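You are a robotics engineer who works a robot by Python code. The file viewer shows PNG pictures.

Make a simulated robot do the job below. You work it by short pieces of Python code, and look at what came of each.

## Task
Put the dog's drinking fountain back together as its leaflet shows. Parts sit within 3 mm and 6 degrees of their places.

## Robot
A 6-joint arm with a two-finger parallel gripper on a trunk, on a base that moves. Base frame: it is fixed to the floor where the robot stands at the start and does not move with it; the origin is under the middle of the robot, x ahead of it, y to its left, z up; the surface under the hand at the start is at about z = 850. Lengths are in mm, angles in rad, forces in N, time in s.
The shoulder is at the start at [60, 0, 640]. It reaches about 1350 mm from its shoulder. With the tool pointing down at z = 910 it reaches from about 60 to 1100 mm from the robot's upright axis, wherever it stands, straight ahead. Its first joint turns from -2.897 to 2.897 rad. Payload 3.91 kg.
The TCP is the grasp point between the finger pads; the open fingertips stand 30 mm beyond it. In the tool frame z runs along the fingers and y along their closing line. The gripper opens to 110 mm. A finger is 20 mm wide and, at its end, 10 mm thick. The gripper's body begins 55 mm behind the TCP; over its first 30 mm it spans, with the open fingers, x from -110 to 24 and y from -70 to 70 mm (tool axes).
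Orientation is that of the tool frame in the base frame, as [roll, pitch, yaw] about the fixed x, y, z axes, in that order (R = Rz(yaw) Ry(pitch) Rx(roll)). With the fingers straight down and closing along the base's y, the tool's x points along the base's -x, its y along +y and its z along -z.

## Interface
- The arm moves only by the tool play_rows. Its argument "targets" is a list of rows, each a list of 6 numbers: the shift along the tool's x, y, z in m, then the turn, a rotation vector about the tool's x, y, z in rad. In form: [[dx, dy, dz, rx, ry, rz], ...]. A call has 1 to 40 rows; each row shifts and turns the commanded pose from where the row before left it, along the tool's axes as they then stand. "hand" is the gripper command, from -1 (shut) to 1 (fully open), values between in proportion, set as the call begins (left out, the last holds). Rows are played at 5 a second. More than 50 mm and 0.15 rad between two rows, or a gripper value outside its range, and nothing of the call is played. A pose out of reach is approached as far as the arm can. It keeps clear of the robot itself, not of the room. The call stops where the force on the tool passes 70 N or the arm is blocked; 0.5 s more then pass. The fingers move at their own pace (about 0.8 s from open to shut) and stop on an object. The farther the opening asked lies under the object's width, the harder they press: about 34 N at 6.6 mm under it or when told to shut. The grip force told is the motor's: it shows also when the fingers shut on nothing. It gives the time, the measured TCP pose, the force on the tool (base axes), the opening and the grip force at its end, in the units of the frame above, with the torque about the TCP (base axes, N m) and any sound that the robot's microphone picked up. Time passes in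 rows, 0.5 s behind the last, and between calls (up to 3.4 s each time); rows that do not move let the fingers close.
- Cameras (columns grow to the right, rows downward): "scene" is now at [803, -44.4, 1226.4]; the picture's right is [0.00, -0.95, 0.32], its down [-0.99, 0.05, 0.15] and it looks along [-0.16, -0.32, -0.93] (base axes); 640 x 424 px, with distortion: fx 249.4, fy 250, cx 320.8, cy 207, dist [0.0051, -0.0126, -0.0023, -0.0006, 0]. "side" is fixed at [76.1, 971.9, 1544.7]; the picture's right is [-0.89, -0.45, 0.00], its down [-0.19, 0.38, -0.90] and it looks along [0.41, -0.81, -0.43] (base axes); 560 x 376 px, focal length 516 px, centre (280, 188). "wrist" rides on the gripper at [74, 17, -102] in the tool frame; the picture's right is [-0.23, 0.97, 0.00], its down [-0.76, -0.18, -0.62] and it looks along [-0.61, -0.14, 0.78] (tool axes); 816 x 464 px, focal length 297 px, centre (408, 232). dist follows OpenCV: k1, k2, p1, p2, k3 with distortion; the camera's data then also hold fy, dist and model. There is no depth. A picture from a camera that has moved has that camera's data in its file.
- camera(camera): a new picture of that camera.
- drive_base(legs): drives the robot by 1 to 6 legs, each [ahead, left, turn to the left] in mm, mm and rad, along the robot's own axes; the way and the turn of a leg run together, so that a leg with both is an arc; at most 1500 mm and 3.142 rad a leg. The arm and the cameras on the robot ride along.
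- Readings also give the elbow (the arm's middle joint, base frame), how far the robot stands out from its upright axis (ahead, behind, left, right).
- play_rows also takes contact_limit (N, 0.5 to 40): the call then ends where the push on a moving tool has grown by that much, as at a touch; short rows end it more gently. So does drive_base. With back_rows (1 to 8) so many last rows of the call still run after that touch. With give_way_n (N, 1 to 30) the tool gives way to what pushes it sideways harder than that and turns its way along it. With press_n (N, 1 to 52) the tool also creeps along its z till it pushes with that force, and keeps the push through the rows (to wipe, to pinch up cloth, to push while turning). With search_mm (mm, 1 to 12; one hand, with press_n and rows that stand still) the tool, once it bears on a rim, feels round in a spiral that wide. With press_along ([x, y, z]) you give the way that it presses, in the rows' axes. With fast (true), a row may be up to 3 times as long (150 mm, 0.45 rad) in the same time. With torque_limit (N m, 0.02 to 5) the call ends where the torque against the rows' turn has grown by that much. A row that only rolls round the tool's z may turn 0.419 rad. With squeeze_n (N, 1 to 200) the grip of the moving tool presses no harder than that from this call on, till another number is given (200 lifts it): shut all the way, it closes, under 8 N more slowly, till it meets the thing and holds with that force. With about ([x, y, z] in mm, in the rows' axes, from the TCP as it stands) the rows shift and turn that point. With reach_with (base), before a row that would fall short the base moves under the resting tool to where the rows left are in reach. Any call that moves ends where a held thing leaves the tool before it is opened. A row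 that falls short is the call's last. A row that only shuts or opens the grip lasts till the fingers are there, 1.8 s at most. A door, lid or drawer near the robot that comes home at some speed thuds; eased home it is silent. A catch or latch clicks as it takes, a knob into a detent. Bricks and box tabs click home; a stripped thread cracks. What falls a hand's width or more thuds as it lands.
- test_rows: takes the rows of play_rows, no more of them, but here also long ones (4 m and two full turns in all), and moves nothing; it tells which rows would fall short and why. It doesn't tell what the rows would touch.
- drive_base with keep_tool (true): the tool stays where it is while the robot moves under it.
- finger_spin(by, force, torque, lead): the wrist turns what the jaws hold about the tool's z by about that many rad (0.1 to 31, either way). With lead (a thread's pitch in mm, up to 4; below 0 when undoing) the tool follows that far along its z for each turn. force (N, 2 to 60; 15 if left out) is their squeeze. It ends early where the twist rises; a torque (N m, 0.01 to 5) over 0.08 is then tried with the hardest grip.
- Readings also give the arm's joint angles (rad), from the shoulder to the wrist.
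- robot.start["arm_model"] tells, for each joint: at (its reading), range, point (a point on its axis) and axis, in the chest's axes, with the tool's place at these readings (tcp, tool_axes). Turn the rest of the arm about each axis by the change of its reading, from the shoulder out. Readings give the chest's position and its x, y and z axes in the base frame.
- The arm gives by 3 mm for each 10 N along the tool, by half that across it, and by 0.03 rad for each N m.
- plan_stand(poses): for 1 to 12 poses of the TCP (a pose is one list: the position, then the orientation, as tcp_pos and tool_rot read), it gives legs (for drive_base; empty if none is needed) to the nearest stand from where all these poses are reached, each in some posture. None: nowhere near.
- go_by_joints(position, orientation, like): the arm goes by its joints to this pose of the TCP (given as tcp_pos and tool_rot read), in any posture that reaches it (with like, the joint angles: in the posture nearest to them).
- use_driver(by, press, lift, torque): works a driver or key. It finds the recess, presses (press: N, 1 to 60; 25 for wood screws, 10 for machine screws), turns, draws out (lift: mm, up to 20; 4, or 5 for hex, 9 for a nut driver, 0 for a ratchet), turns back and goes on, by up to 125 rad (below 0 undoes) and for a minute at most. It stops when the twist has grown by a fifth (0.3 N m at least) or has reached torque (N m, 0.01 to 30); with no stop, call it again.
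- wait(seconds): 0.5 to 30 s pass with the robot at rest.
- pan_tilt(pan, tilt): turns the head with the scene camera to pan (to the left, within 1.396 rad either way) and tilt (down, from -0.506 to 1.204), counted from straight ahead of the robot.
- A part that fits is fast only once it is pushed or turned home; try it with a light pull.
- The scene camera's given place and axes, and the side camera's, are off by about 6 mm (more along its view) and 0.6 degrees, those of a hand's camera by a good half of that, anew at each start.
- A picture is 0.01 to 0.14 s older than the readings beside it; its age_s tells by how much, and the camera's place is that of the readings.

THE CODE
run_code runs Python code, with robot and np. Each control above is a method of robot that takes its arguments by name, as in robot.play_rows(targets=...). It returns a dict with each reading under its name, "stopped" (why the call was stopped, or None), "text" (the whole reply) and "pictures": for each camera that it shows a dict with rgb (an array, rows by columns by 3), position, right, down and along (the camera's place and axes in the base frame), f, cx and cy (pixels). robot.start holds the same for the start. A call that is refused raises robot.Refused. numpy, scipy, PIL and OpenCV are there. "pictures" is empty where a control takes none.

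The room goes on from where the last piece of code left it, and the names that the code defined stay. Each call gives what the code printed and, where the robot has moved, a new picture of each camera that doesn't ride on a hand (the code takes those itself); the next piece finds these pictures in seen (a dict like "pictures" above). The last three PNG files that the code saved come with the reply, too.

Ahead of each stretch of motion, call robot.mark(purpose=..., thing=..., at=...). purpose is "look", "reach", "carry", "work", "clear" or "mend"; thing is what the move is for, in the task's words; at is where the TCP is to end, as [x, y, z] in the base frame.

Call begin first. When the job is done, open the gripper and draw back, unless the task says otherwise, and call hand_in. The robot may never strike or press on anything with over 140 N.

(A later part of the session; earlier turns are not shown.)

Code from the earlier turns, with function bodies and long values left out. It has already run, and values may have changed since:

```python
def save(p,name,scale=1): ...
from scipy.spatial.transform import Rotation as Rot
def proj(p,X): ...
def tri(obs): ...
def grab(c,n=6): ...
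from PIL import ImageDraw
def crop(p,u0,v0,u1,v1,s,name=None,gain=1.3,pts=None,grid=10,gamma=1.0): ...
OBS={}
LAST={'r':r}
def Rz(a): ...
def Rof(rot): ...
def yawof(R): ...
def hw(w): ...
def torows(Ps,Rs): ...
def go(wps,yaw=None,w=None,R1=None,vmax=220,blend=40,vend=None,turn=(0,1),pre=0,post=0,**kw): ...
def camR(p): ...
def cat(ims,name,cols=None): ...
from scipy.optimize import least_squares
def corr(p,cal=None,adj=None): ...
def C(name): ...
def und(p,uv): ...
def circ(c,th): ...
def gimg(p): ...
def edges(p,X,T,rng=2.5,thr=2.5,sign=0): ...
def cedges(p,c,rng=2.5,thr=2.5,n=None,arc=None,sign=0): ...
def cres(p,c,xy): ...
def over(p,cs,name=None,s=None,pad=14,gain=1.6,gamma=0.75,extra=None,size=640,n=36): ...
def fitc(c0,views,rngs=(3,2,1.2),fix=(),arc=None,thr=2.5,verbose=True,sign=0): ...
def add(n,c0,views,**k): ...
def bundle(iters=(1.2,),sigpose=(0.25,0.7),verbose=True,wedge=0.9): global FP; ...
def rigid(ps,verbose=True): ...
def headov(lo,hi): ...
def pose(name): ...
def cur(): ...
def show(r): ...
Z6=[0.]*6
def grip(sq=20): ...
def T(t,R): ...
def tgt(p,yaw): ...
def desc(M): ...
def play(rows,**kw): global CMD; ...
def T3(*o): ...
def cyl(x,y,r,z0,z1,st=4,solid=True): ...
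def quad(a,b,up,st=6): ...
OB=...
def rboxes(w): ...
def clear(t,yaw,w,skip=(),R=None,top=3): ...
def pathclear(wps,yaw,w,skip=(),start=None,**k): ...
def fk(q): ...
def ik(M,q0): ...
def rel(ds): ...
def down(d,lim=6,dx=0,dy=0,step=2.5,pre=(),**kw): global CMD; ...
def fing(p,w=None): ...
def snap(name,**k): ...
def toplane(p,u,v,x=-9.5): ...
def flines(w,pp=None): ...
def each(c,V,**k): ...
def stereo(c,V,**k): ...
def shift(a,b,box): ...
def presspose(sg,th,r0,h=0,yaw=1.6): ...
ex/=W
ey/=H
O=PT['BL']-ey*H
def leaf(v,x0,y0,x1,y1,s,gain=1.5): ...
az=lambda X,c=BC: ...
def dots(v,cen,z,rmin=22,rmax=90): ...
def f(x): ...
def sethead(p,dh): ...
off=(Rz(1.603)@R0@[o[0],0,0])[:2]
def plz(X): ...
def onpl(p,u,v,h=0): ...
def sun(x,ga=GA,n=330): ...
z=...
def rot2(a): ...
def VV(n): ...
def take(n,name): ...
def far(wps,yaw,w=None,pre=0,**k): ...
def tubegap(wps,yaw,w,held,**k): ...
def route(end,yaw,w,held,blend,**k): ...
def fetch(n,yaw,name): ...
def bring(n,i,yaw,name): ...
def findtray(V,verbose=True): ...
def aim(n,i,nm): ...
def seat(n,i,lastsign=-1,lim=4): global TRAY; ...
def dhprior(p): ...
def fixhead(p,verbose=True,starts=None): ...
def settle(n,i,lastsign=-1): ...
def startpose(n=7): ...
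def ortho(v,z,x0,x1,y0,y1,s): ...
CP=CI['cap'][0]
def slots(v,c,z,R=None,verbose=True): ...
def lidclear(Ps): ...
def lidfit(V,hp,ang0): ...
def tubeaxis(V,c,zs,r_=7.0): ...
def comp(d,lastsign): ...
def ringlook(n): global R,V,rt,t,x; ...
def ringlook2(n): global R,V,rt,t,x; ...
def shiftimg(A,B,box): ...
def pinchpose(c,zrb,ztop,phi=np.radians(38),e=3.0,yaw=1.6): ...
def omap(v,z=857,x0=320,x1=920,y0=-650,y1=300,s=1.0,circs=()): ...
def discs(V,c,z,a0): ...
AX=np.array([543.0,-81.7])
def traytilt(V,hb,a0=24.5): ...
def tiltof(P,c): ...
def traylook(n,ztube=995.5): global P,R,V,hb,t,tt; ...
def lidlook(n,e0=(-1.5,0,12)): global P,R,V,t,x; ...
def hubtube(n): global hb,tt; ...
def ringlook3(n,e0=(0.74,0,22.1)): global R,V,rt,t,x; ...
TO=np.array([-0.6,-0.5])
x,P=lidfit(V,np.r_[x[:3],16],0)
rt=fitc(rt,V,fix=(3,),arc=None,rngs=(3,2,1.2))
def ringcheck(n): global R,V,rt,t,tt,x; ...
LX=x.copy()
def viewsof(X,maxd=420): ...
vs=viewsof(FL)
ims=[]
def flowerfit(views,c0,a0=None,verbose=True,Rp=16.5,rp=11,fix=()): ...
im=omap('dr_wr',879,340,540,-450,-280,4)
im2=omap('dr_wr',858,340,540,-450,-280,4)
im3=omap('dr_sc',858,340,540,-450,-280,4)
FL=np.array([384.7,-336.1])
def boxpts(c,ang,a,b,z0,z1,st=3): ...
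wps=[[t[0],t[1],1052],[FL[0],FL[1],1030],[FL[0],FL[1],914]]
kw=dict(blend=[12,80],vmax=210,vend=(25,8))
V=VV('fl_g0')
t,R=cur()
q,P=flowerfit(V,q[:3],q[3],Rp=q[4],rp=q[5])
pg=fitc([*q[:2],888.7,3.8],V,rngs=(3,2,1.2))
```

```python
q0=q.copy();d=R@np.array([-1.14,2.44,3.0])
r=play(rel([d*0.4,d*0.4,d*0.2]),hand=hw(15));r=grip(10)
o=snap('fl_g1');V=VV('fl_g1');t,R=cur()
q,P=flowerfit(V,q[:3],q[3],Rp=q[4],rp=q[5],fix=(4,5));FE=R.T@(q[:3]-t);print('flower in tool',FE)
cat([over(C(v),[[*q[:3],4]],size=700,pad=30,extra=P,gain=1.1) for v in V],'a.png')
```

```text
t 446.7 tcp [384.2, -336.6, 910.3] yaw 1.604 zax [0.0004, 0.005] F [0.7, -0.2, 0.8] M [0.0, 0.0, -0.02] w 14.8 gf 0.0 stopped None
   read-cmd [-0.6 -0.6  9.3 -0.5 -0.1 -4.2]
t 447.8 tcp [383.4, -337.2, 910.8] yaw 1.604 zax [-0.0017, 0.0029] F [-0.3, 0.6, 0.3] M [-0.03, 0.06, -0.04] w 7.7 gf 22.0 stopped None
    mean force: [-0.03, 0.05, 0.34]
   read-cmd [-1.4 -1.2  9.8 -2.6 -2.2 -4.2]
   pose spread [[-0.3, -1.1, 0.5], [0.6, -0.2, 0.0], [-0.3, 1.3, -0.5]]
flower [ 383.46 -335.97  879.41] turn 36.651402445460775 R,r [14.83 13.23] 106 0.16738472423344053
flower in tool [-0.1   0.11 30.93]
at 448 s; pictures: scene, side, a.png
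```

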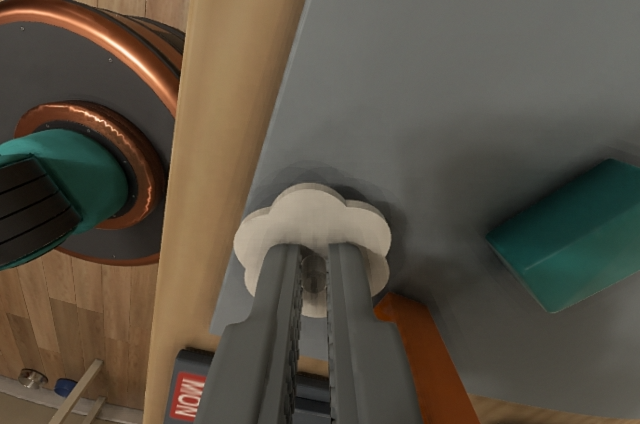

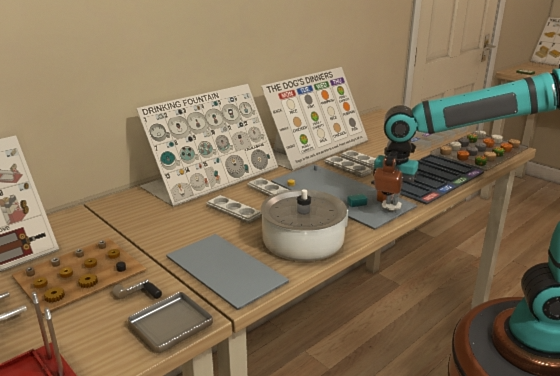

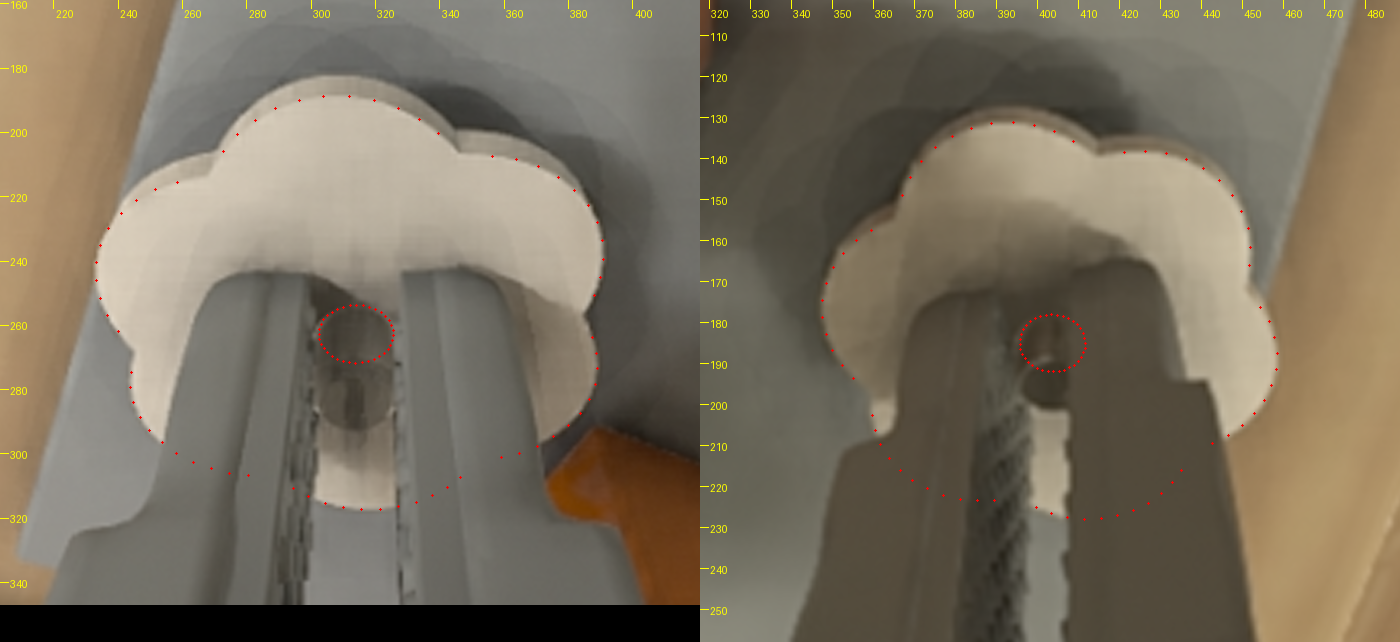

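```python
robot.mark(purpose='carry',thing='flower',at=[543,-81.6,1046])
t,R=cur()
r=go([[t[0],t[1],1066],[543.0,-81.8,1078],[543.0,-81.8,1058]],yaw=1.66,blend=[90,10],vmax=210,vend=(18,12))
def flowertilt(views,q,verbose=True):
    ps=[C(v) for v in views];u=np.radians(np.linspace(-45,45,11))
    def pts(z,d=0):
        o=[]
        for k in range(6):
            a=z[3]+k*np.pi/3;o.append(np.stack([14.83*np.cos(a)+13.23*np.cos(a+u+d),14.83*np.sin(a)+13.23*np.sin(a+u+d),0*u],1))
        return np.concatenate(o)@Rot.from_rotvec([z[4],z[5],0]).as_matrix().T+z[:3]
    z=np.r_[q[:4],0,0]
    for rng in (2.5,1.8,1.2):
        Xp=pts(z);Tn=pts(z,0.01)-Xp;Tn/=np.linalg.norm(Tn,axis=1,keepdims=True);E=[edges(p,Xp,Tn,rng,2) for p in ps]
        def f(z):
            Xp=pts(z);Tn=pts(z,0.01)-Xp;o=[]
            for p,(e,ok,b) in zip(ps,E):
                uv=proj(p,Xp);tt=proj(p,Xp+Tn)-uv;tt/=np.linalg.norm(tt,axis=1,keepdims=True);d=e-uv;o.append((d[:,0]*tt[:,1]-d[:,1]*tt[:,0])[ok])
            return np.concatenate(o)
        so=least_squares(f,z,loss='cauchy',f_scale=0.35,x_scale=[1,1,1,.05,.05,.05]);z=so.x
    if verbose: print('flower',z[:3],'turn',np.degrees(z[3]).round(2),'tilt deg',np.degrees(z[4:]),len(so.fun),np.median(np.abs(so.fun)).round(2))
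    return z,pts(z)
def flook(n):
    global V,t,R,z,x,rt,off
    o=snap(n);V=VV(n);t,R=cur()
    z,P=flowertilt(V,np.r_[t+R@FE,np.radians(39.85)]);print('in tool',R.T@(z[:3]-t))
    x,_=lidfit(V,np.r_[LX[:3],16],0);x,_=lidfit(V,np.r_[x[:3],16],0)
    sb=z[:3]+Rot.from_rotvec([z[4],z[5],0]).as_matrix()@[0,0,-21.2]
    print('lid - petals',x[:2]-z[:2],'lid - stem',x[:2]-sb[:2],'gap',z[2]-21.2-x[2]-33.7)
    cat([over(C(v),[[*x[:3],16],[*(x[:2]+TO),x[2]+13.4,17.96],[*(x[:2]+TO),x[2]+33.7,6.1]],size=800,pad=10,extra=P,gain=1.2) for v in V],'a.png')
print('level reference');flowertilt(VV('fl_g0'),q0);flowertilt(VV('fl_g1'),q)
flook('fl_p');s=grab('side',8);crop(s,275,130,335,215,10,'b.png')
```

```text
t 451.8 tcp [543.1, -83.1, 1059.1] yaw 1.664 zax [0.0046, 0.0004] F [-0.3, 0.5, -1.2] M [-0.03, -0.01, -0.02] w 7.7 gf 22.3 stopped None
   read-cmd [ 0.6 -1.5  8.9  0.9 -3.3 -0.8]
   rows 17 miss [ 0.1 -1.3  1.1]
level reference
flower [ 384.46 -336.01  879.  ] turn 36.74 tilt deg [ 0.12 -0.03] 103 0.19
flower [ 383.5  -335.98  879.38] turn 36.55 tilt deg [0.07 0.43] 101 0.14
   pose spread [[1.1, -0.7, 0.2], [0.2, -0.1, 0.1], [-1.2, 0.9, -0.4]]
flower [ 542.11  -82.29 1027.99] turn 40.01 tilt deg [-0.03 -0.19] 95 0.19
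in tool [-0.08  0.08 30.88]
lid [543.5  -81.11 961.95] tilt deg [-0.27 -0.22] n 570 med 0.23746583442068572
lid [543.49 -81.14 961.96] tilt deg [-0.25 -0.23] n 567 med 0.23797399264373686
lid - petals [1.38 1.16] lid - stem [1.31 1.17] gap 11.129658262006544
at 452 s; pictures: scene, side, a.png, b.png
```

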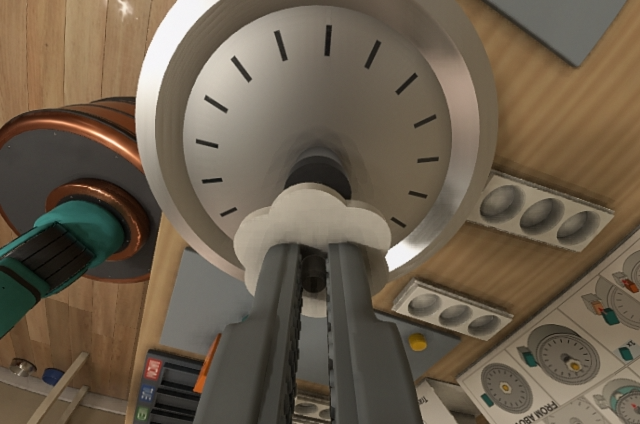

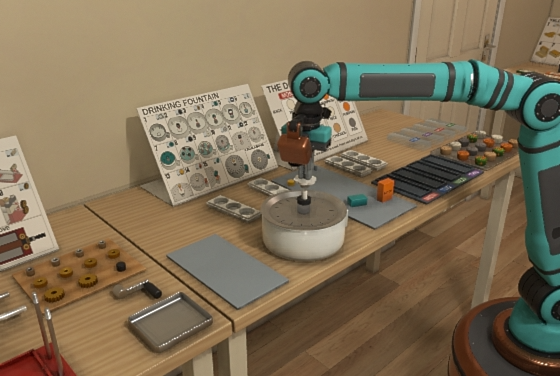

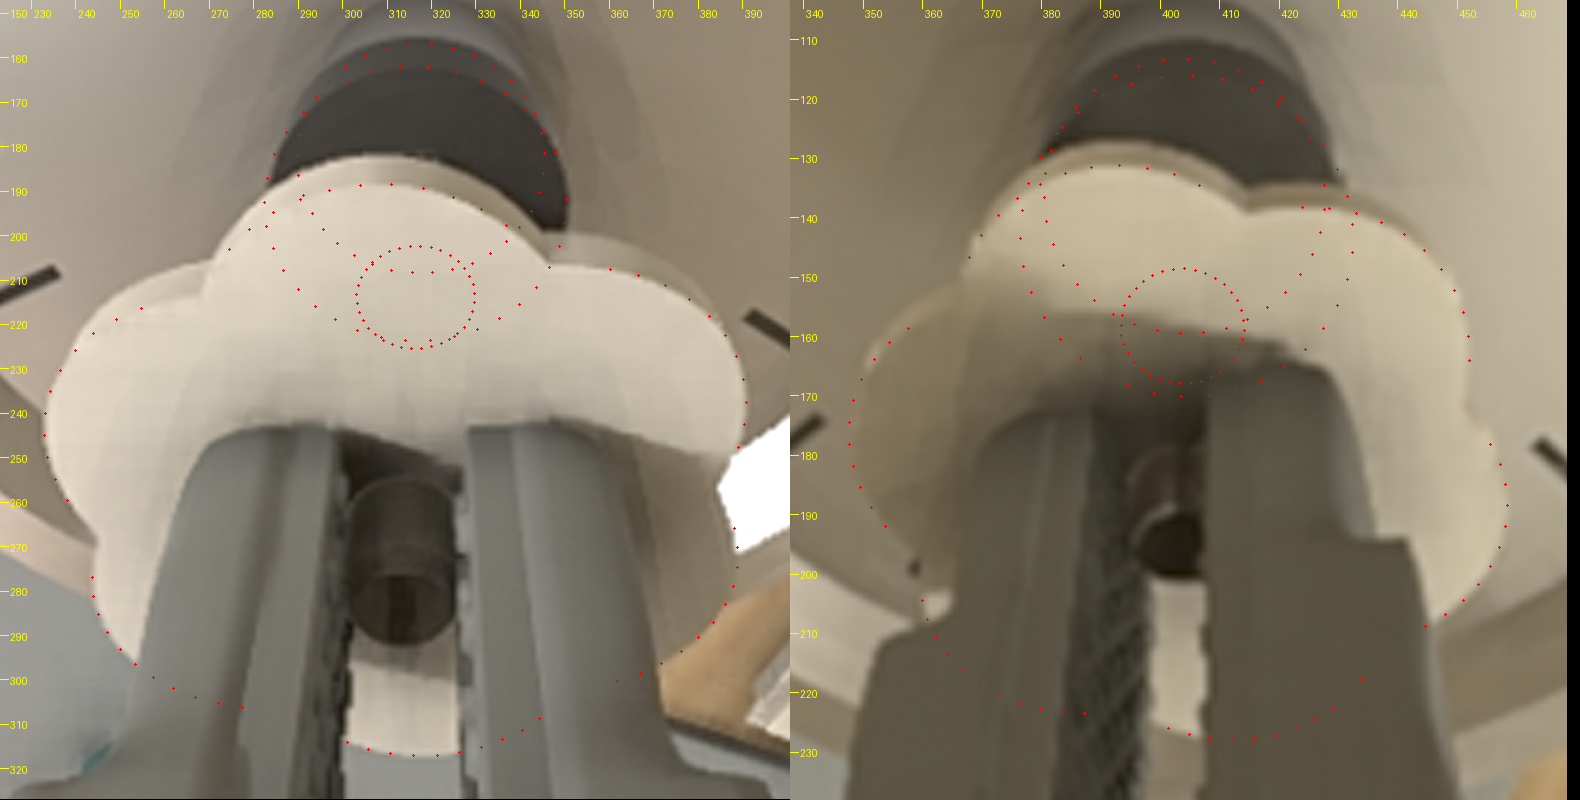

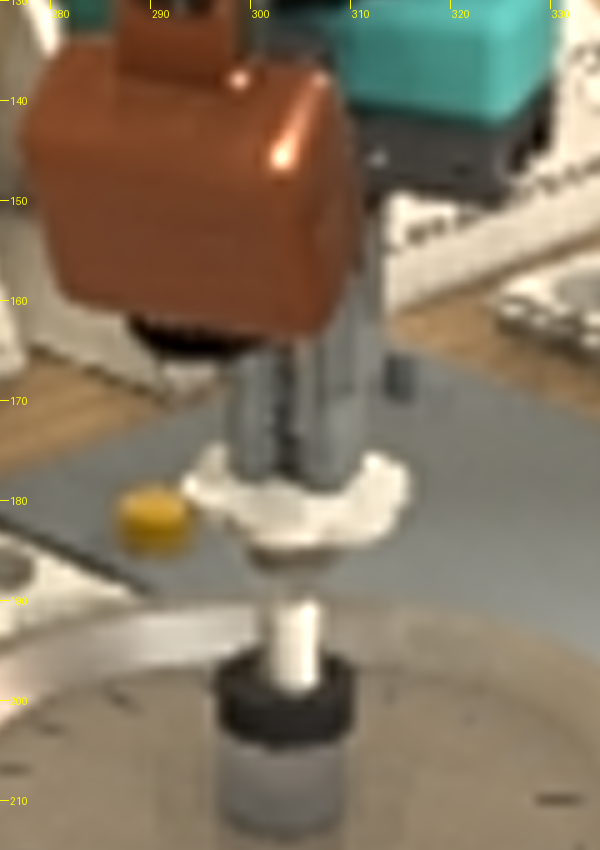

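```python
TO=np.array([-0.6,-0.9])
def ringrel():
    a=fitc([*(x[:2]+TO),x[2]+13.4,17.96],V,fix=(2,3),arc=0.0,rngs=(2,1.2));b=fitc([*(x[:2]+TO),x[2]+1.5,17.96],V,fix=(2,3),arc=0.3,rngs=(2,1.2))
    print('ring-lid',a[:2]-x[:2],b[:2]-x[:2],'tube-stem',x[:2]+TO-z[:2])
ringrel()
r=play(rel([[0.25,0.1,-2.8]]*3+[[0,0,-1.2],[0,0,-0.7]]),contact_limit=1.5)
flook('fl_p2');ringrel()
s=grab('side',8);crop(s,275,130,335,215,10,'b.png')
```

```text
[543.09 -81.75 975.36  17.96] [(38, 0.08), (19, 0.24)]
[543.25 -81.8  963.46  17.96] [(6, 0.12), (7, 0.17)]
ring-lid [-0.4  -0.61] [-0.24 -0.66] tube-stem [0.78 0.26]
t 453.2 tcp [543.8, -81.9, 1048.4] yaw 1.663 zax [0.0066, 0.0006] F [0.6, -0.4, -0.4] M [-0.02, -0.04, 0.0] w 7.7 gf 21.7 stopped None
   read-cmd [ 0.6 -0.7  8.5  2.9 -3.1 -1.8]
   pose spread [[0.5, -0.5, -0.0], [0.1, -0.2, 0.1], [-0.5, 0.7, -0.1]]
flower [ 543.46  -81.32 1017.48] turn 39.68 tilt deg [-0.05 -0.06] 99 0.2
in tool [-0.04  0.04 30.92]
lid [543.92 -80.6  961.53] tilt deg [-0.49 -0.  ] n 583 med 0.27390940746559456
lid [543.92 -80.61 961.53] tilt deg [-0.48 -0.01] n 581 med 0.27365696484372315
lid - petals [0.45 0.71] lid - stem [0.43 0.73] gap 1.053467560463261
[543.3  -81.62 974.93  17.96] [(35, 0.1), (21, 0.17)]
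[543.43 -81.56 963.03  17.96] [(7, 0.17), (6, 0.17)]
ring-lid [-0.62 -1.01] [-0.48 -0.95] tube-stem [-0.15 -0.19]
at 453 s; pictures: scene, side, a.png, b.png
```

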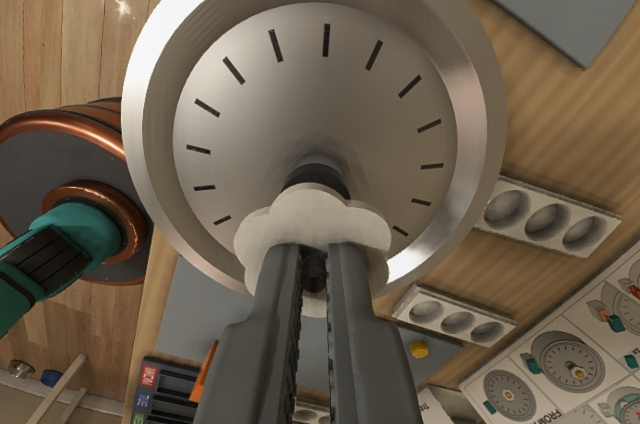

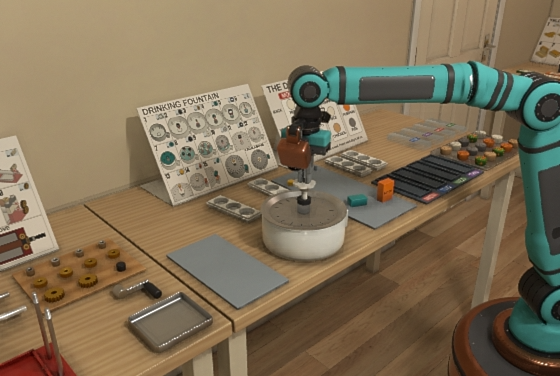

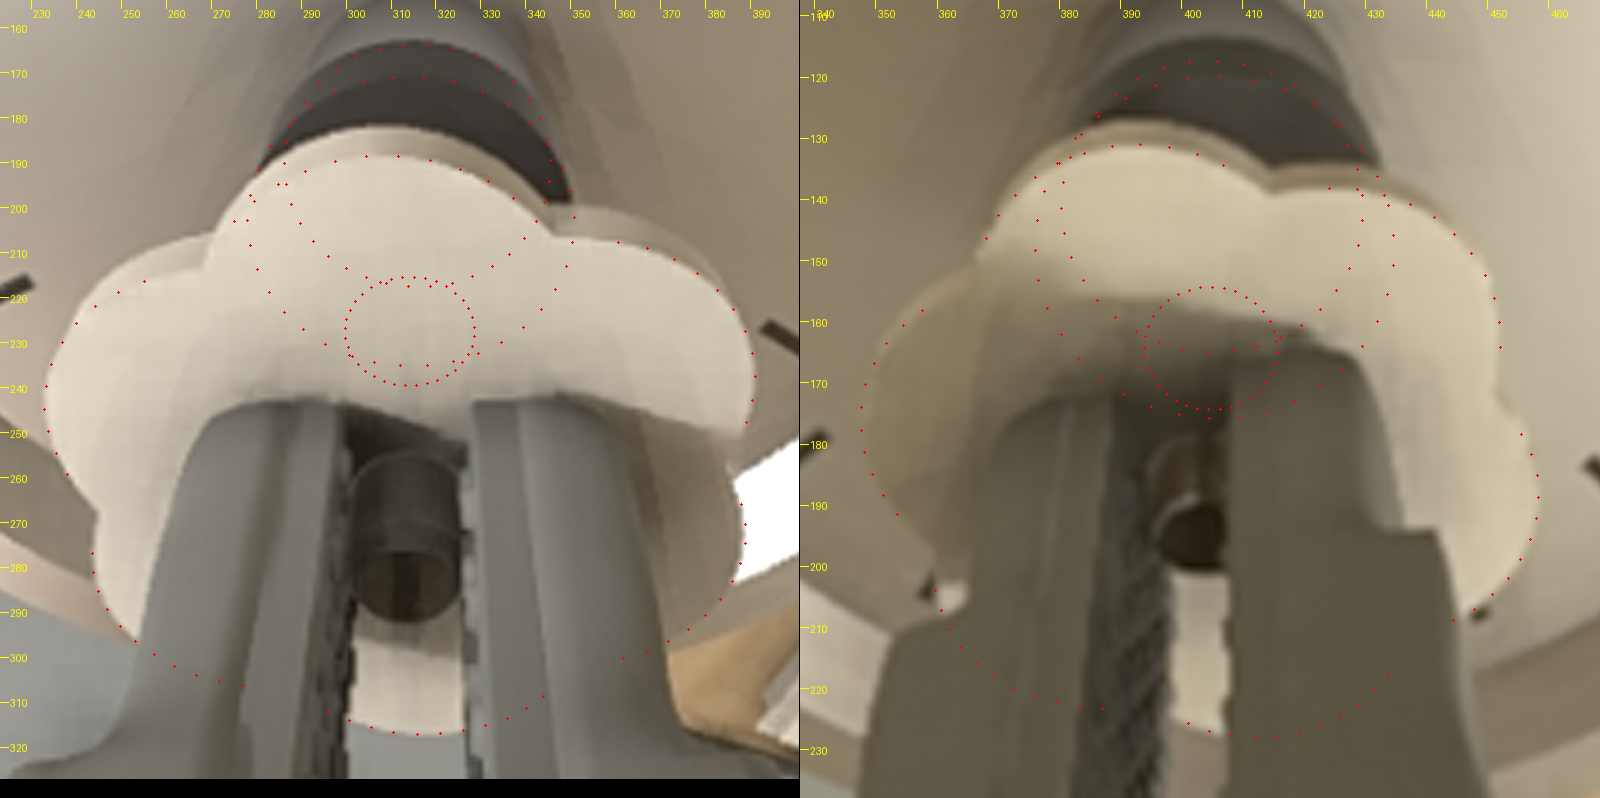

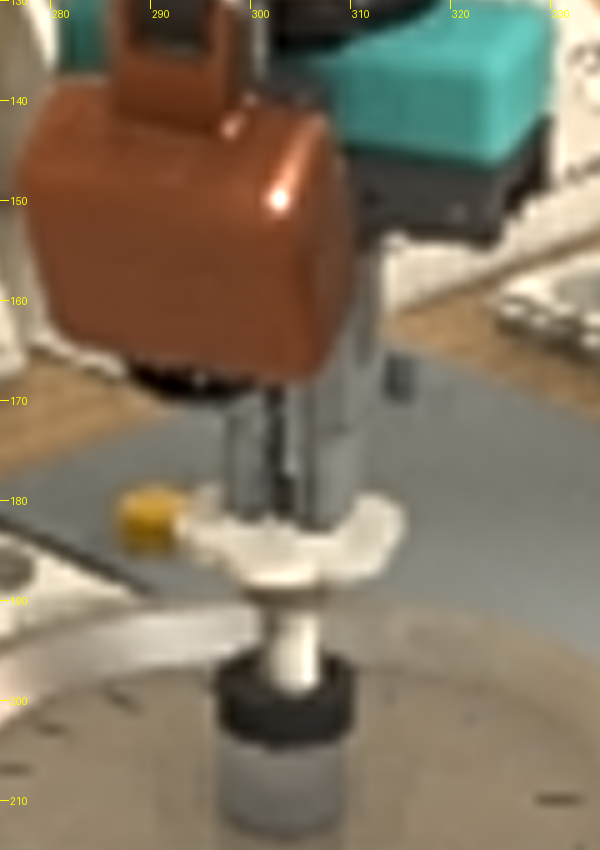

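```python
r=play(rel([[-0.03,-0.03,-1.0]]*3+[[0,0,-0.8]]*2),contact_limit=1.4)
if 'heard' not in r['text'] and not r['stopped']:
    r=play([Z6]*2,hand=hw(16))
o=snap('fl_d');V=VV('fl_d');t,R=cur()
save(OBS['fl_d_sc'],'b.png',2)
s=grab('side',8);crop(s,275,130,335,215,10,'c.png')
```

```text
t 454.6 tcp [542.3, -82.4, 1043.4] yaw 1.663 zax [0.0048, -0.0016] F [0.5, -0.6, -0.3] M [0.0, -0.04, 0.04] w 7.7 gf 22.3 stopped None
   read-cmd [-0.8 -1.1  8.1  1.1 -5.3 -1.8]
t 455.3 tcp [542.5, -82.4, 1043.9] yaw 1.663 zax [0.0048, -0.0016] F [0.3, 0.1, -0.4] M [0.02, 0.0, 0.0] w 15.7 gf 0.1 stopped None
    mean force: [0.07, -0.3, 0.13]
   read-cmd [-0.6 -1.1  8.6  1.1 -5.3 -1.8]
   pose spread [[0.4, -1.1, 0.6], [0.9, 0.1, 0.2], [-1.3, 1.0, -0.8]]
at 455 s; pictures: scene, side, b.png, c.png
```

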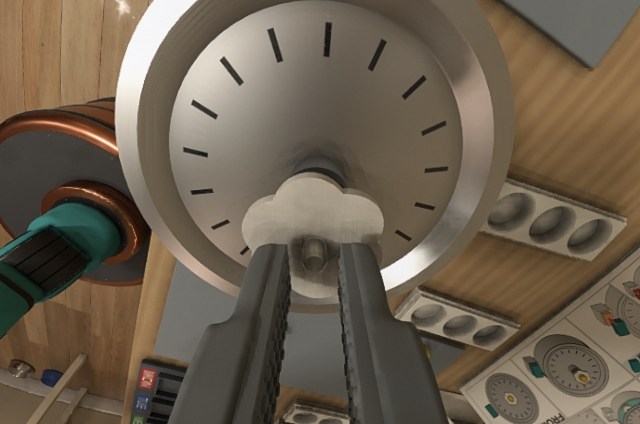

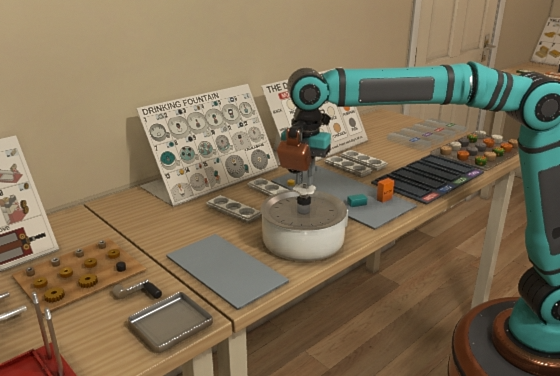

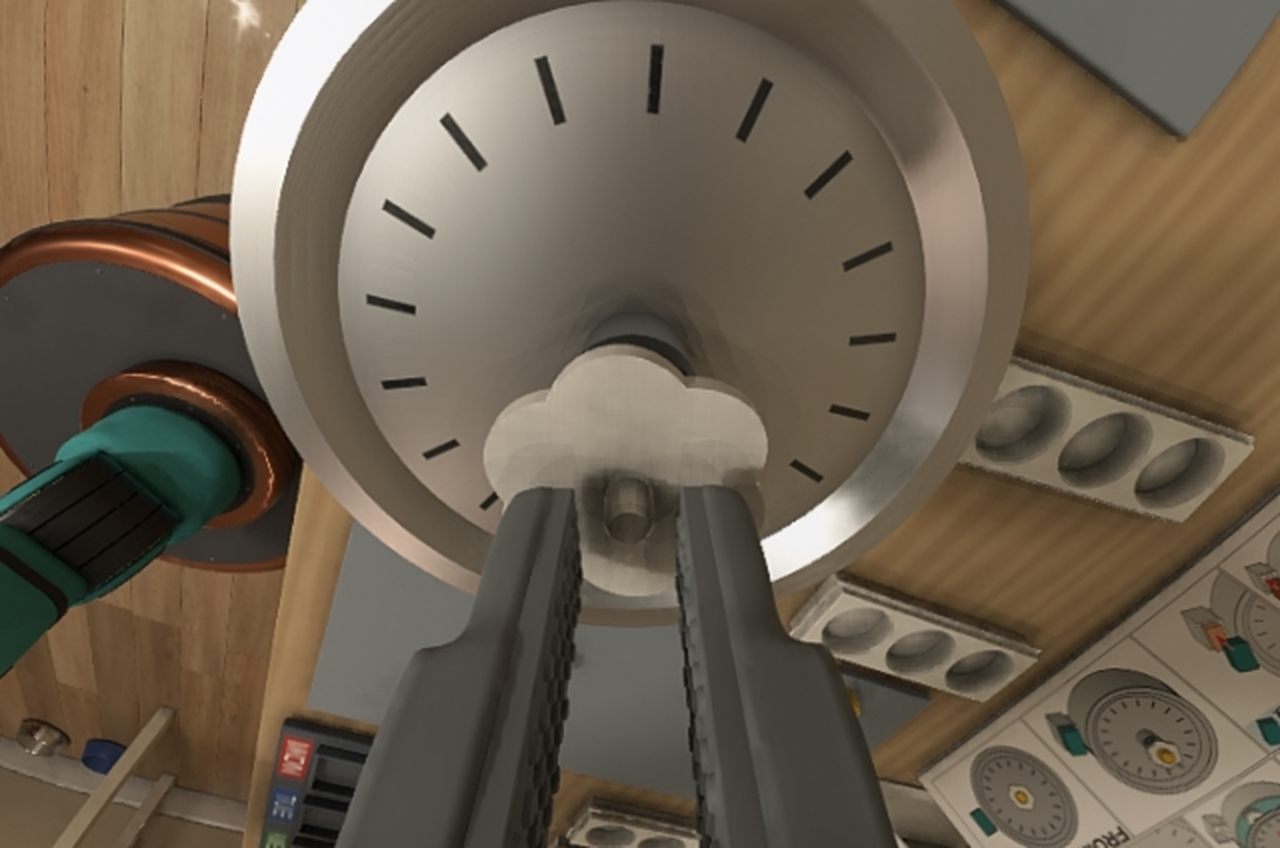

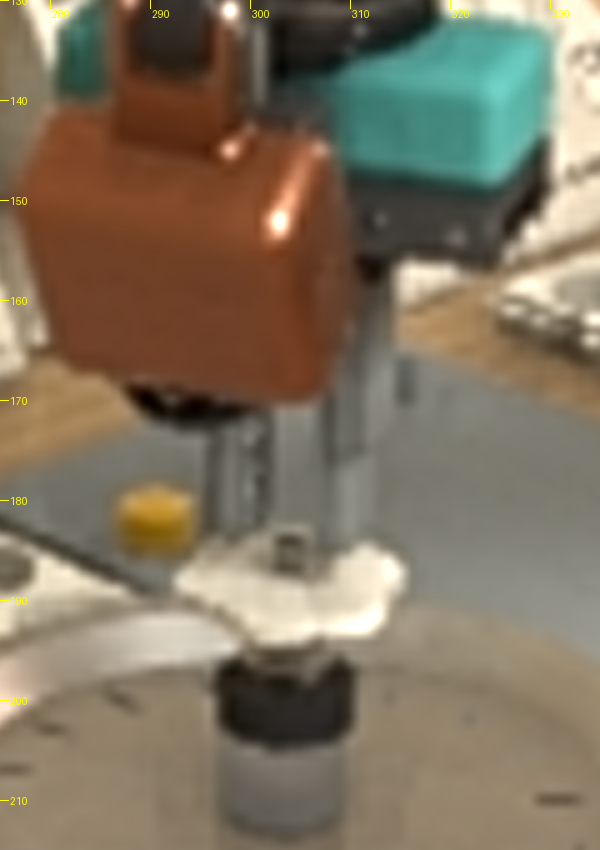

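```python
V=VV('fl_d')
print(flowertilt(V,np.r_[542.8,-82,1003,np.radians(39.85)]))
```

```text
flower [ 542.28  -81.64 1002.43] turn 39.84 tilt deg [0.09 0.4 ] 94 0.19
(array([ 542.28,  -81.64, 1002.43,    0.7 ,    0.  ,    0.01]), array([[ 566.84,  -73.33, 1002.27],
       [ 566.87,  -71.25, 1002.28],
       [ 566.56,  -69.2 , 1002.28],
       [ 565.95,  -67.21, 1002.29],
       [ 565.02,  -65.35, 1002.3 ],
       [ 563.82,  -63.66, 1002.31],
       [ 562.37,  -62.18, 1002.32],
       [ 560.71,  -60.94, 1002.34],
       [ 558.87,  -59.97, 1002.35],
       [ 556.9 ,  -59.31, 1002.36],
       [ 554.85,  -58.96, 1002.38],
       [ 547.36,  -56.21, 1002.44],
       [ 545.58,  -55.15, 1002.45],
       [ 543.65,  -54.39, 1002.46],
       [ 541.62,  -53.93, 1002.48],
       [ 539.55,  -53.8 , 1002.49],
       [ 537.48,  -53.99, 1002.51],
       [ 535.47,  -54.51, 1002.52],
       [ 533.56,  -55.33, 1002.53],
       [ 531.81,  -56.44, 1002.54],
       [ 530.25,  -57.81, 1002.55],
       [ 528.93,  -59.41, 1002.56],
       [ 522.8 ,  -64.52, 1002.59],
       [ 520.99,  -65.54, 1002.61],
       [ 519.36,  -66.83, 1002.62],
       [ 517.95,  -68.36, 1002.62],
       [ 516.8 ,  -70.08, 1002.63],
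       [ 515.94,  -71.97, 1002.63],
       [ 515.38,  -73.97, 1002.63],
       [ 515.14,  -76.03, 1002.63],
       [ 515.22,  -78.11, 1002.63],
       [ 515.63,  -80.14, 1002.62],
       [ 516.35,  -82.09, 1002.61],
       [ 517.72,  -89.95, 1002.59],
       [ 517.69,  -92.03, 1002.59],
       [ 517.99,  -94.08, 1002.58],
       [ 518.61,  -96.06, 1002.58],
       [ 519.53,  -97.92, 1002.57],
       [ 520.74,  -99.62, 1002.56],
       [ 522.19, -101.1 , 1002.54],
       [ 523.85, -102.34, 1002.53],
       [ 525.69, -103.31, 1002.52],
       [ 527.66, -103.97, 1002.5 ],
       [ 529.7 , -104.32, 1002.49],
       [ 537.2 , -107.07, 1002.43],
       [ 538.98, -108.13, 1002.42],
       [ 540.91, -108.89, 1002.4 ],
       [ 542.94, -109.35, 1002.39],
       [ 545.01, -109.48, 1002.37],
       [ 547.08, -109.29, 1002.36],
       [ 549.09, -108.77, 1002.34],
       [ 550.99, -107.95, 1002.33],
       [ 552.75, -106.84, 1002.32],
       [ 554.31, -105.47, 1002.31],
       [ 555.63, -103.87, 1002.31],
       [ 561.76,  -98.75, 1002.27],
       [ 563.57,  -97.74, 1002.26],
       [ 565.2 ,  -96.45, 1002.25],
       [ 566.6 ,  -94.92, 1002.24],
       [ 567.75,  -93.19, 1002.24],
       [ 568.62,  -91.31, 1002.23],
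       [ 569.18,  -89.31, 1002.23],
       [ 569.42,  -87.25, 1002.23],
       [ 569.34,  -85.17, 1002.24],
       [ 568.93,  -83.14, 1002.24],
       [ 568.21,  -81.19, 1002.25]]))
at 455 s; pictures: none, as the robot has not moved
```

```python
z,P=flowertilt(V,np.r_[542.3,-81.6,1002.4,np.radians(39.85)])
cat([over(C(v),[[z[0],z[1],z[2]+9.4,4.2],[543,-81.7,975.2,17.96]],size=800,pad=25,extra=P,gain=1.2) for v in V],'a.png')
print(cur(), LAST['r']['opening'] if 'opening' in LAST['r'] else LAST['r'].keys())
save(C('fl_d_sc'),'b.png',2)
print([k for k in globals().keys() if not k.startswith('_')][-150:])
```

```text
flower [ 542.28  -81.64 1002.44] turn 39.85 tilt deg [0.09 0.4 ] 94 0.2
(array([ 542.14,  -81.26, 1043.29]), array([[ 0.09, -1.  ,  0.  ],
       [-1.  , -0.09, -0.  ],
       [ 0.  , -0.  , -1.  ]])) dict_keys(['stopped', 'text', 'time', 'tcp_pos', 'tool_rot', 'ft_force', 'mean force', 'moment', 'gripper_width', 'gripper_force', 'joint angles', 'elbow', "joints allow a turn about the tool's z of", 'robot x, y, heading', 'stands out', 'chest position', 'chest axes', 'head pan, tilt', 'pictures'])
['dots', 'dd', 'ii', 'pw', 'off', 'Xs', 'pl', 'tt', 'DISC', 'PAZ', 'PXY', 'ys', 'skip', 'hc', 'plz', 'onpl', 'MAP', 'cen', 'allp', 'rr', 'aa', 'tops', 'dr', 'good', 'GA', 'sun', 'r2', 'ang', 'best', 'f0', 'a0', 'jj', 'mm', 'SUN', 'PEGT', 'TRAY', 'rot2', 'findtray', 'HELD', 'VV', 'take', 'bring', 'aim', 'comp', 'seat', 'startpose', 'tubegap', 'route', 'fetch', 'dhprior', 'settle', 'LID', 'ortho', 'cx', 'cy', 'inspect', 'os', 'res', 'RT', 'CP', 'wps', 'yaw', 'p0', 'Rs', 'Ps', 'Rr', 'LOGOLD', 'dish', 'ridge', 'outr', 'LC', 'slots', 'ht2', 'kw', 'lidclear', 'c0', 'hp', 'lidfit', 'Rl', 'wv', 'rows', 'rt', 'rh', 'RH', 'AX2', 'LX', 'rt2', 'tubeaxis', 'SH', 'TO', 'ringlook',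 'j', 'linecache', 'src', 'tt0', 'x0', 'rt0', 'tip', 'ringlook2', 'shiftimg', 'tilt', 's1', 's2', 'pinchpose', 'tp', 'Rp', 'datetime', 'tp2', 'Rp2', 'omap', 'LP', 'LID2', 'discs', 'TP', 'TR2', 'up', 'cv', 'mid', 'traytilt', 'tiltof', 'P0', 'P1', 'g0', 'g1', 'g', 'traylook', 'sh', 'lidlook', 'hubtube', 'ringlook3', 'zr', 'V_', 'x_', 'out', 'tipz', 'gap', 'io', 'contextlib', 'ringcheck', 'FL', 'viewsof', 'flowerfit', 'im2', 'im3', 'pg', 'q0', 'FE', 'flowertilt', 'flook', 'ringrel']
at 455 s; pictures: a.png, b.png
```

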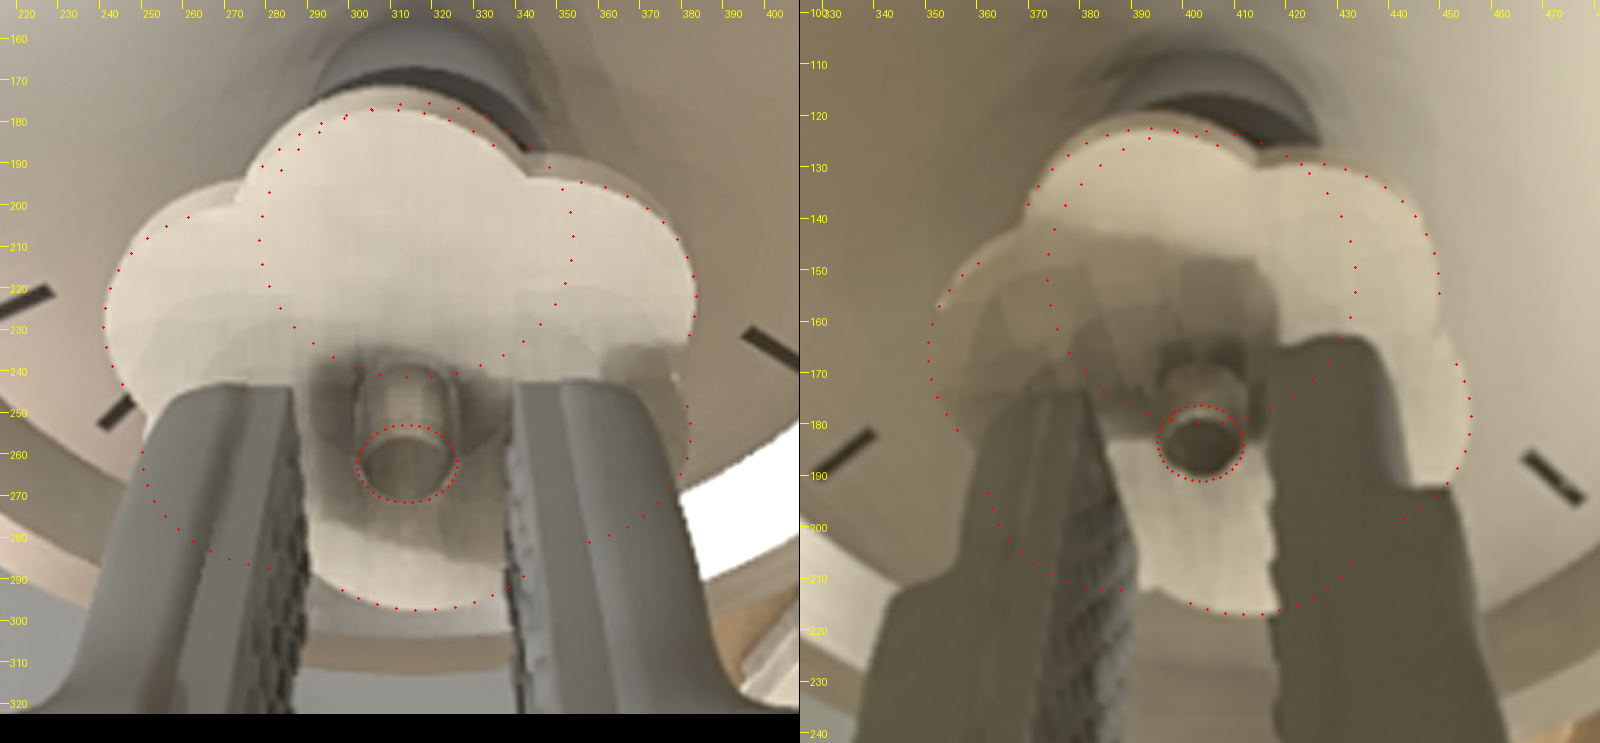

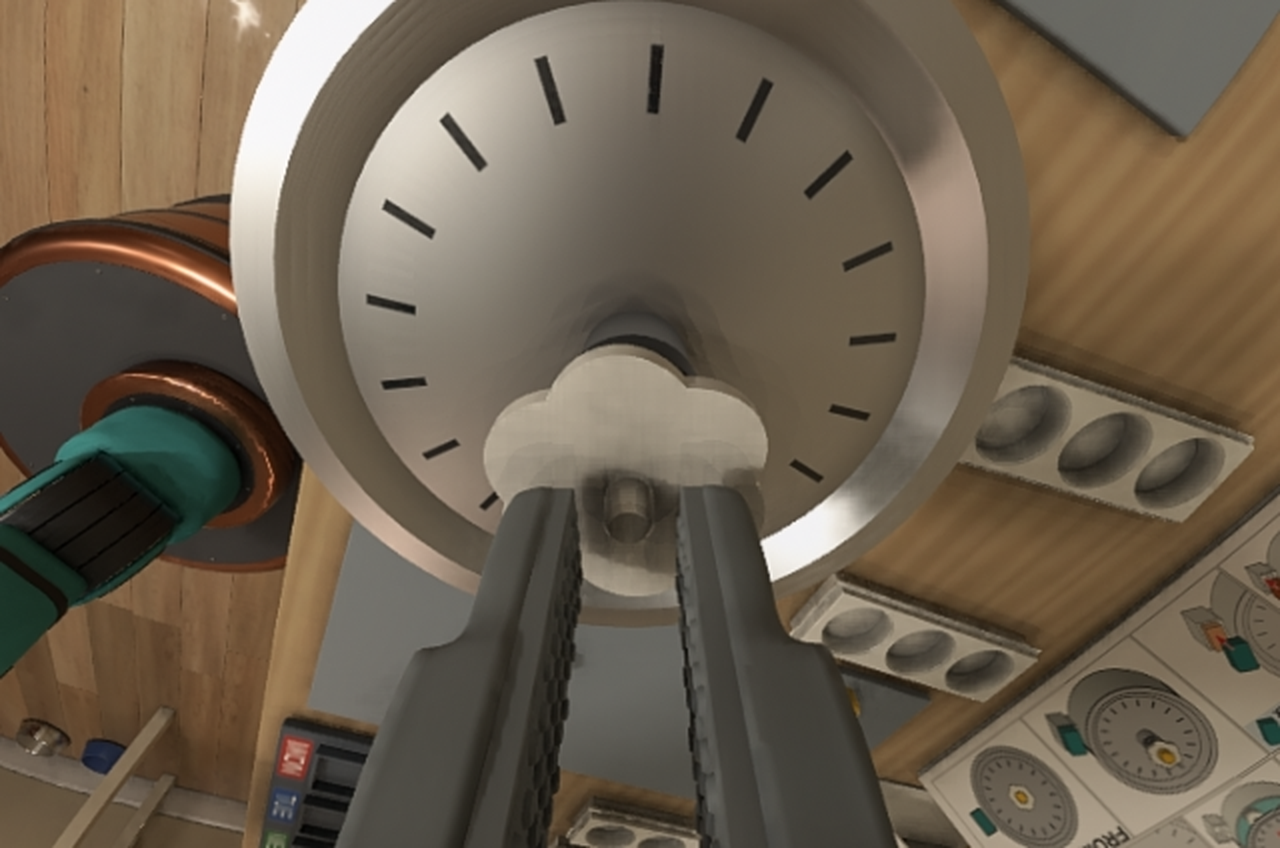

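```python
t,R=cur()
gap=t[2]-30-z[2];print(gap)
robot.mark(purpose='work',thing='flower',at=[542.4,-81.6,1032.4])
d=gap-1.4
r=play(rel([[0.1,-0.15,-d*0.45],[0.1,-0.15,-d*0.35],[0,0,-d*0.2]]+[[0,0,-0.3]]*14+[[0,0,2.5]]*2),contact_limit=1.5,back_rows=2)
print(r['text'][:900])
o=snap('fl_e');V=VV('fl_e')
z,P=flowertilt(V,np.r_[542.3,-81.6,1002.4,np.radians(39.85)])
x,_=lidfit(V,np.r_[LX[:3],16],0);x,_=lidfit(V,np.r_[x[:3],16],0);print(x)
```

```text
10.849773669023762
t 458.6 tcp [545.2, -81.9, 1037.7] yaw 1.663 zax [0.0048, -0.0016] F [0.5, -0.6, 0.8] M [0.03, -0.02, -0.02] w 15.7 gf 0.1 stopped None
    a touch in row 10; it went on from row 18
    heard: snap
   read-cmd [ 1.9 -0.3 11.   1.1 -5.3 -1.8]
time: 458.6
tcp_pos: [545.2, -81.9, 1037.7]
tool_rot: [-3.137, -0.002, -1.479]
ft_force: [0.5, -0.6, 0.8]
moment: [0.03, -0.02, -0.02]
gripper_width: 15.7
gripper_force: 0.1
joint angles: [-0.565, 0.213, 0.0, 1.375, -0.003, 1.546, -1.108]
elbow: [72.7, -374.2, 1210.9]
joints allow a turn about the tool's z of: [4.014, -1.745]
a touch in row 10; it went on from row 18
robot x, y, heading: [-131.6, -460.3, -0.01]
stands out: [730.0, 305.0, 500.0, 305.0]
chest position: [-70.2, -461.1, 638.6]
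chest axes: [[0.9999, -0.0103, -0.0036], [0.0103, 0.9999, -0.0017], [0.0036, 0.0016, 1.0]]
head pan, tilt: [-0.002, 0.497]
heard: snap
   pose spread [[0.7, -0.5, -0.6], [-0.0, -0.1, 0.1], [-0.7, 0.7, 0.5]]
flower [ 543.21  -81.26 1002.92] turn 40.13 tilt deg [0.14 0.15] 98 0.23
lid [543.75 -80.19 961.9 ] tilt deg [-0.45 -0.11] n 571 med 0.2596220140996898
lid [543.72 -80.13 961.89] tilt deg [-0.49 -0.13] n 578 med 0.272042851400871
[543.72 -80.13 961.89  -0.01  -0.  ]
at 459 s; pictures: scene, side
```

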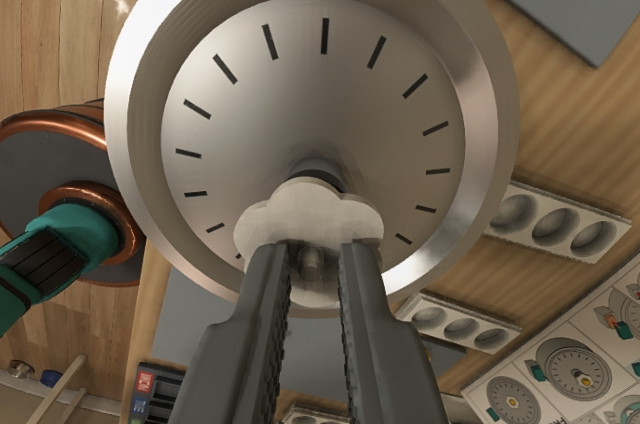

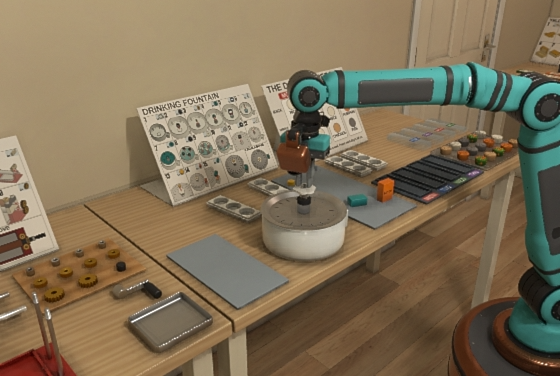

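```python
vs=viewsof(CP[:3],480);print(vs)
cat([over(C(k),[CP,[CP[0],CP[1],858,11]],size=400,pad=22,gain=1.3) for _,k in vs[:12]],'a.png',4)
print(O,ex,ey)
vb=viewsof(np.array([450,-370,890.]),480);print(vb)
```

```text
[(119, 'imp_g0_sc'), (145, 'sl_h_sc'), (149, 'imp_h_sc'), (150, 'ring_g0_sc'), (158, 'imp_g0_wr'), (182, 'ring_g0_wr'), (195, 'imp_h_wr'), (224, 'sl_g0_wr'), (225, 'cov_g0_wr'), (234, 'tr3_g0_wr'), (236, 'tr2_s_wr'), (250, 'sl_h_wr'), (258, 'cov_h_wr'), (260, 'tu_g0_wr'), (268, 'pump_g0_wr'), (303, 'pump_h_wr'), (311, 'tu_h_wr'), (385, 'k1_s_wr'), (386, 'tr3_p6_sc'), (387, 'tr2_g0_sc'), (389, 'w1_s_wr'), (392, 'tr3_p5_sc'), (396, 'w1_p2_wr'), (399, 'tr3_p4_sc'), (400, 'k1_p_wr'), (400, 'w1_p_wr'), (407, 'tr3_p3_sc'), (407, 'w2_p_wr'), (408, 'tr3_p2_sc'), (412, 'rw0_sc'), (412, 'rw1_sc'), (413, 'ring_t3_sc'), (413, 'rw3_sc'), (414, 'ring_p4_sc'), (414, 'rw2_sc'), (415, 'lid3_p3_sc'), (415, 'lid3_p4_sc'), (415, 'lid3_p5_sc'), (415, 'ring_t1_sc'), (416, 'pump_p3_wr'), (417, 'ring_t2_sc'), (418, 'lid3_p2_sc'), (418, 'pt1_sc'), (418, 'pt2_sc'), (419, 'pt0_sc'), (419, 'ring2_t_sc'), (420, 'pump_p2_wr'), (420, 'ring2_s2_sc'), (420, 'ring2_s_sc'), (421, 'cv_fix2_sc'), (421, 'tr_p2_sc'), (422, 'cv2_p_sc'), (422, 'cv3_s_sc'), (423, 'cv3_p_sc'), (423, 'cv_fix_sc'), (423, 'lid_p2_sc'), (424, 'imp_p5_wr'), (424, 'imp_r2_wr'), (426, 'imp_r_wr'), (427, 'imp_p3_wr'), (427, 'ring_p2_sc'), (427, 'ring_p3_sc'), (427, 'tr2_up_sc'), (428, 'pin1_sc'), (428, 'tr3_p_sc'), (429, 'ring2_d_sc'), (429, 'ring2_p2_sc'), (429, 'tp_h_sc'), (430, 'pin0_sc'), (430, 'pin2_sc'), (430, 'pin3_sc'), (432, 'imp_p4_wr'), (433, 'fl_e_sc'), (433, 'ring2_p_sc'), (436, 'lid3_p_sc'), (437, 'fl_d_sc'), (438, 'fl_p2_sc'), (438, 'tr_p_sc'), (440, 'imp_p_wr'), (440, 'lid_p_sc'), (440, 'ring_p_sc'), (441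, 'pump_p_wr'), (443, 'fl_p_sc'), (471, 'k1_g0_wr'), (479, 'k1_h_wr'), (480, 'dr_wr')]
[1093.28 -135.18 1118.21] [-0.33 -0.94 -0.  ] [-0.44  0.16 -0.88]
[(125, 'fl_g0_sc'), (126, 'fl_g1_sc'), (152, 'fl_g1_wr'), (153, 'fl_g0_wr'), (185, 'pump_h_sc'), (198, 'sl_g0_wr'), (222, 'sl_h_wr'), (286, 'cov_g0_wr'), (308, 'cov_h_wr'), (338, 'k4_s_wr'), (342, 'dr_wr'), (348, 'w3_s_wr'), (353, 'k4_p_wr'), (353, 'w3_p2_wr'), (354, 'w3_p_wr'), (356, 'tu_h_wr'), (359, 'k1_s_wr'), (363, 'w1_s_wr'), (370, 'w1_p2_wr'), (372, 'w1_p_wr'), (374, 'k1_p_wr'), (383, 'lid_p2_sc'), (386, 'lid3_p3_sc'), (386, 'ring_t1_sc'), (387, 'lid3_p4_sc'), (387, 'lid3_p5_sc'), (388, 'ring_t2_sc'), (389, 'lid3_p2_sc'), (389, 'pt0_sc'), (389, 'pt2_sc'), (390, 'pt1_sc'), (391, 'ring2_s2_sc'), (391, 'ring2_t_sc'), (392, 'ring2_s_sc'), (392, 'tr3_p3_sc'), (393, 'tr3_p2_sc'), (393, 'tr_p2_sc'), (398, 'ring_p3_sc'), (399, 'lid_p_sc'), (399, 'ring_p2_sc'), (400, 'ring2_d_sc'), (400, 'ring2_p2_sc'), (400, 'tp_h_sc'), (403, 'fl_e_sc'), (404, 'ring2_p_sc'), (405, 'fl_d_sc'), (406, 'lid3_p_sc'), (407, 'fl_p2_sc'), (408, 'tr_p_sc'), (411, 'fl_p_sc'), (411, 'ring_p_sc'), (412, 'tr2_up_sc'), (412, 'tr3_p_sc'), (450, 'up1_sc'), (454, 'cv2_h_sc')]
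at 459 s; pictures: a.png
```

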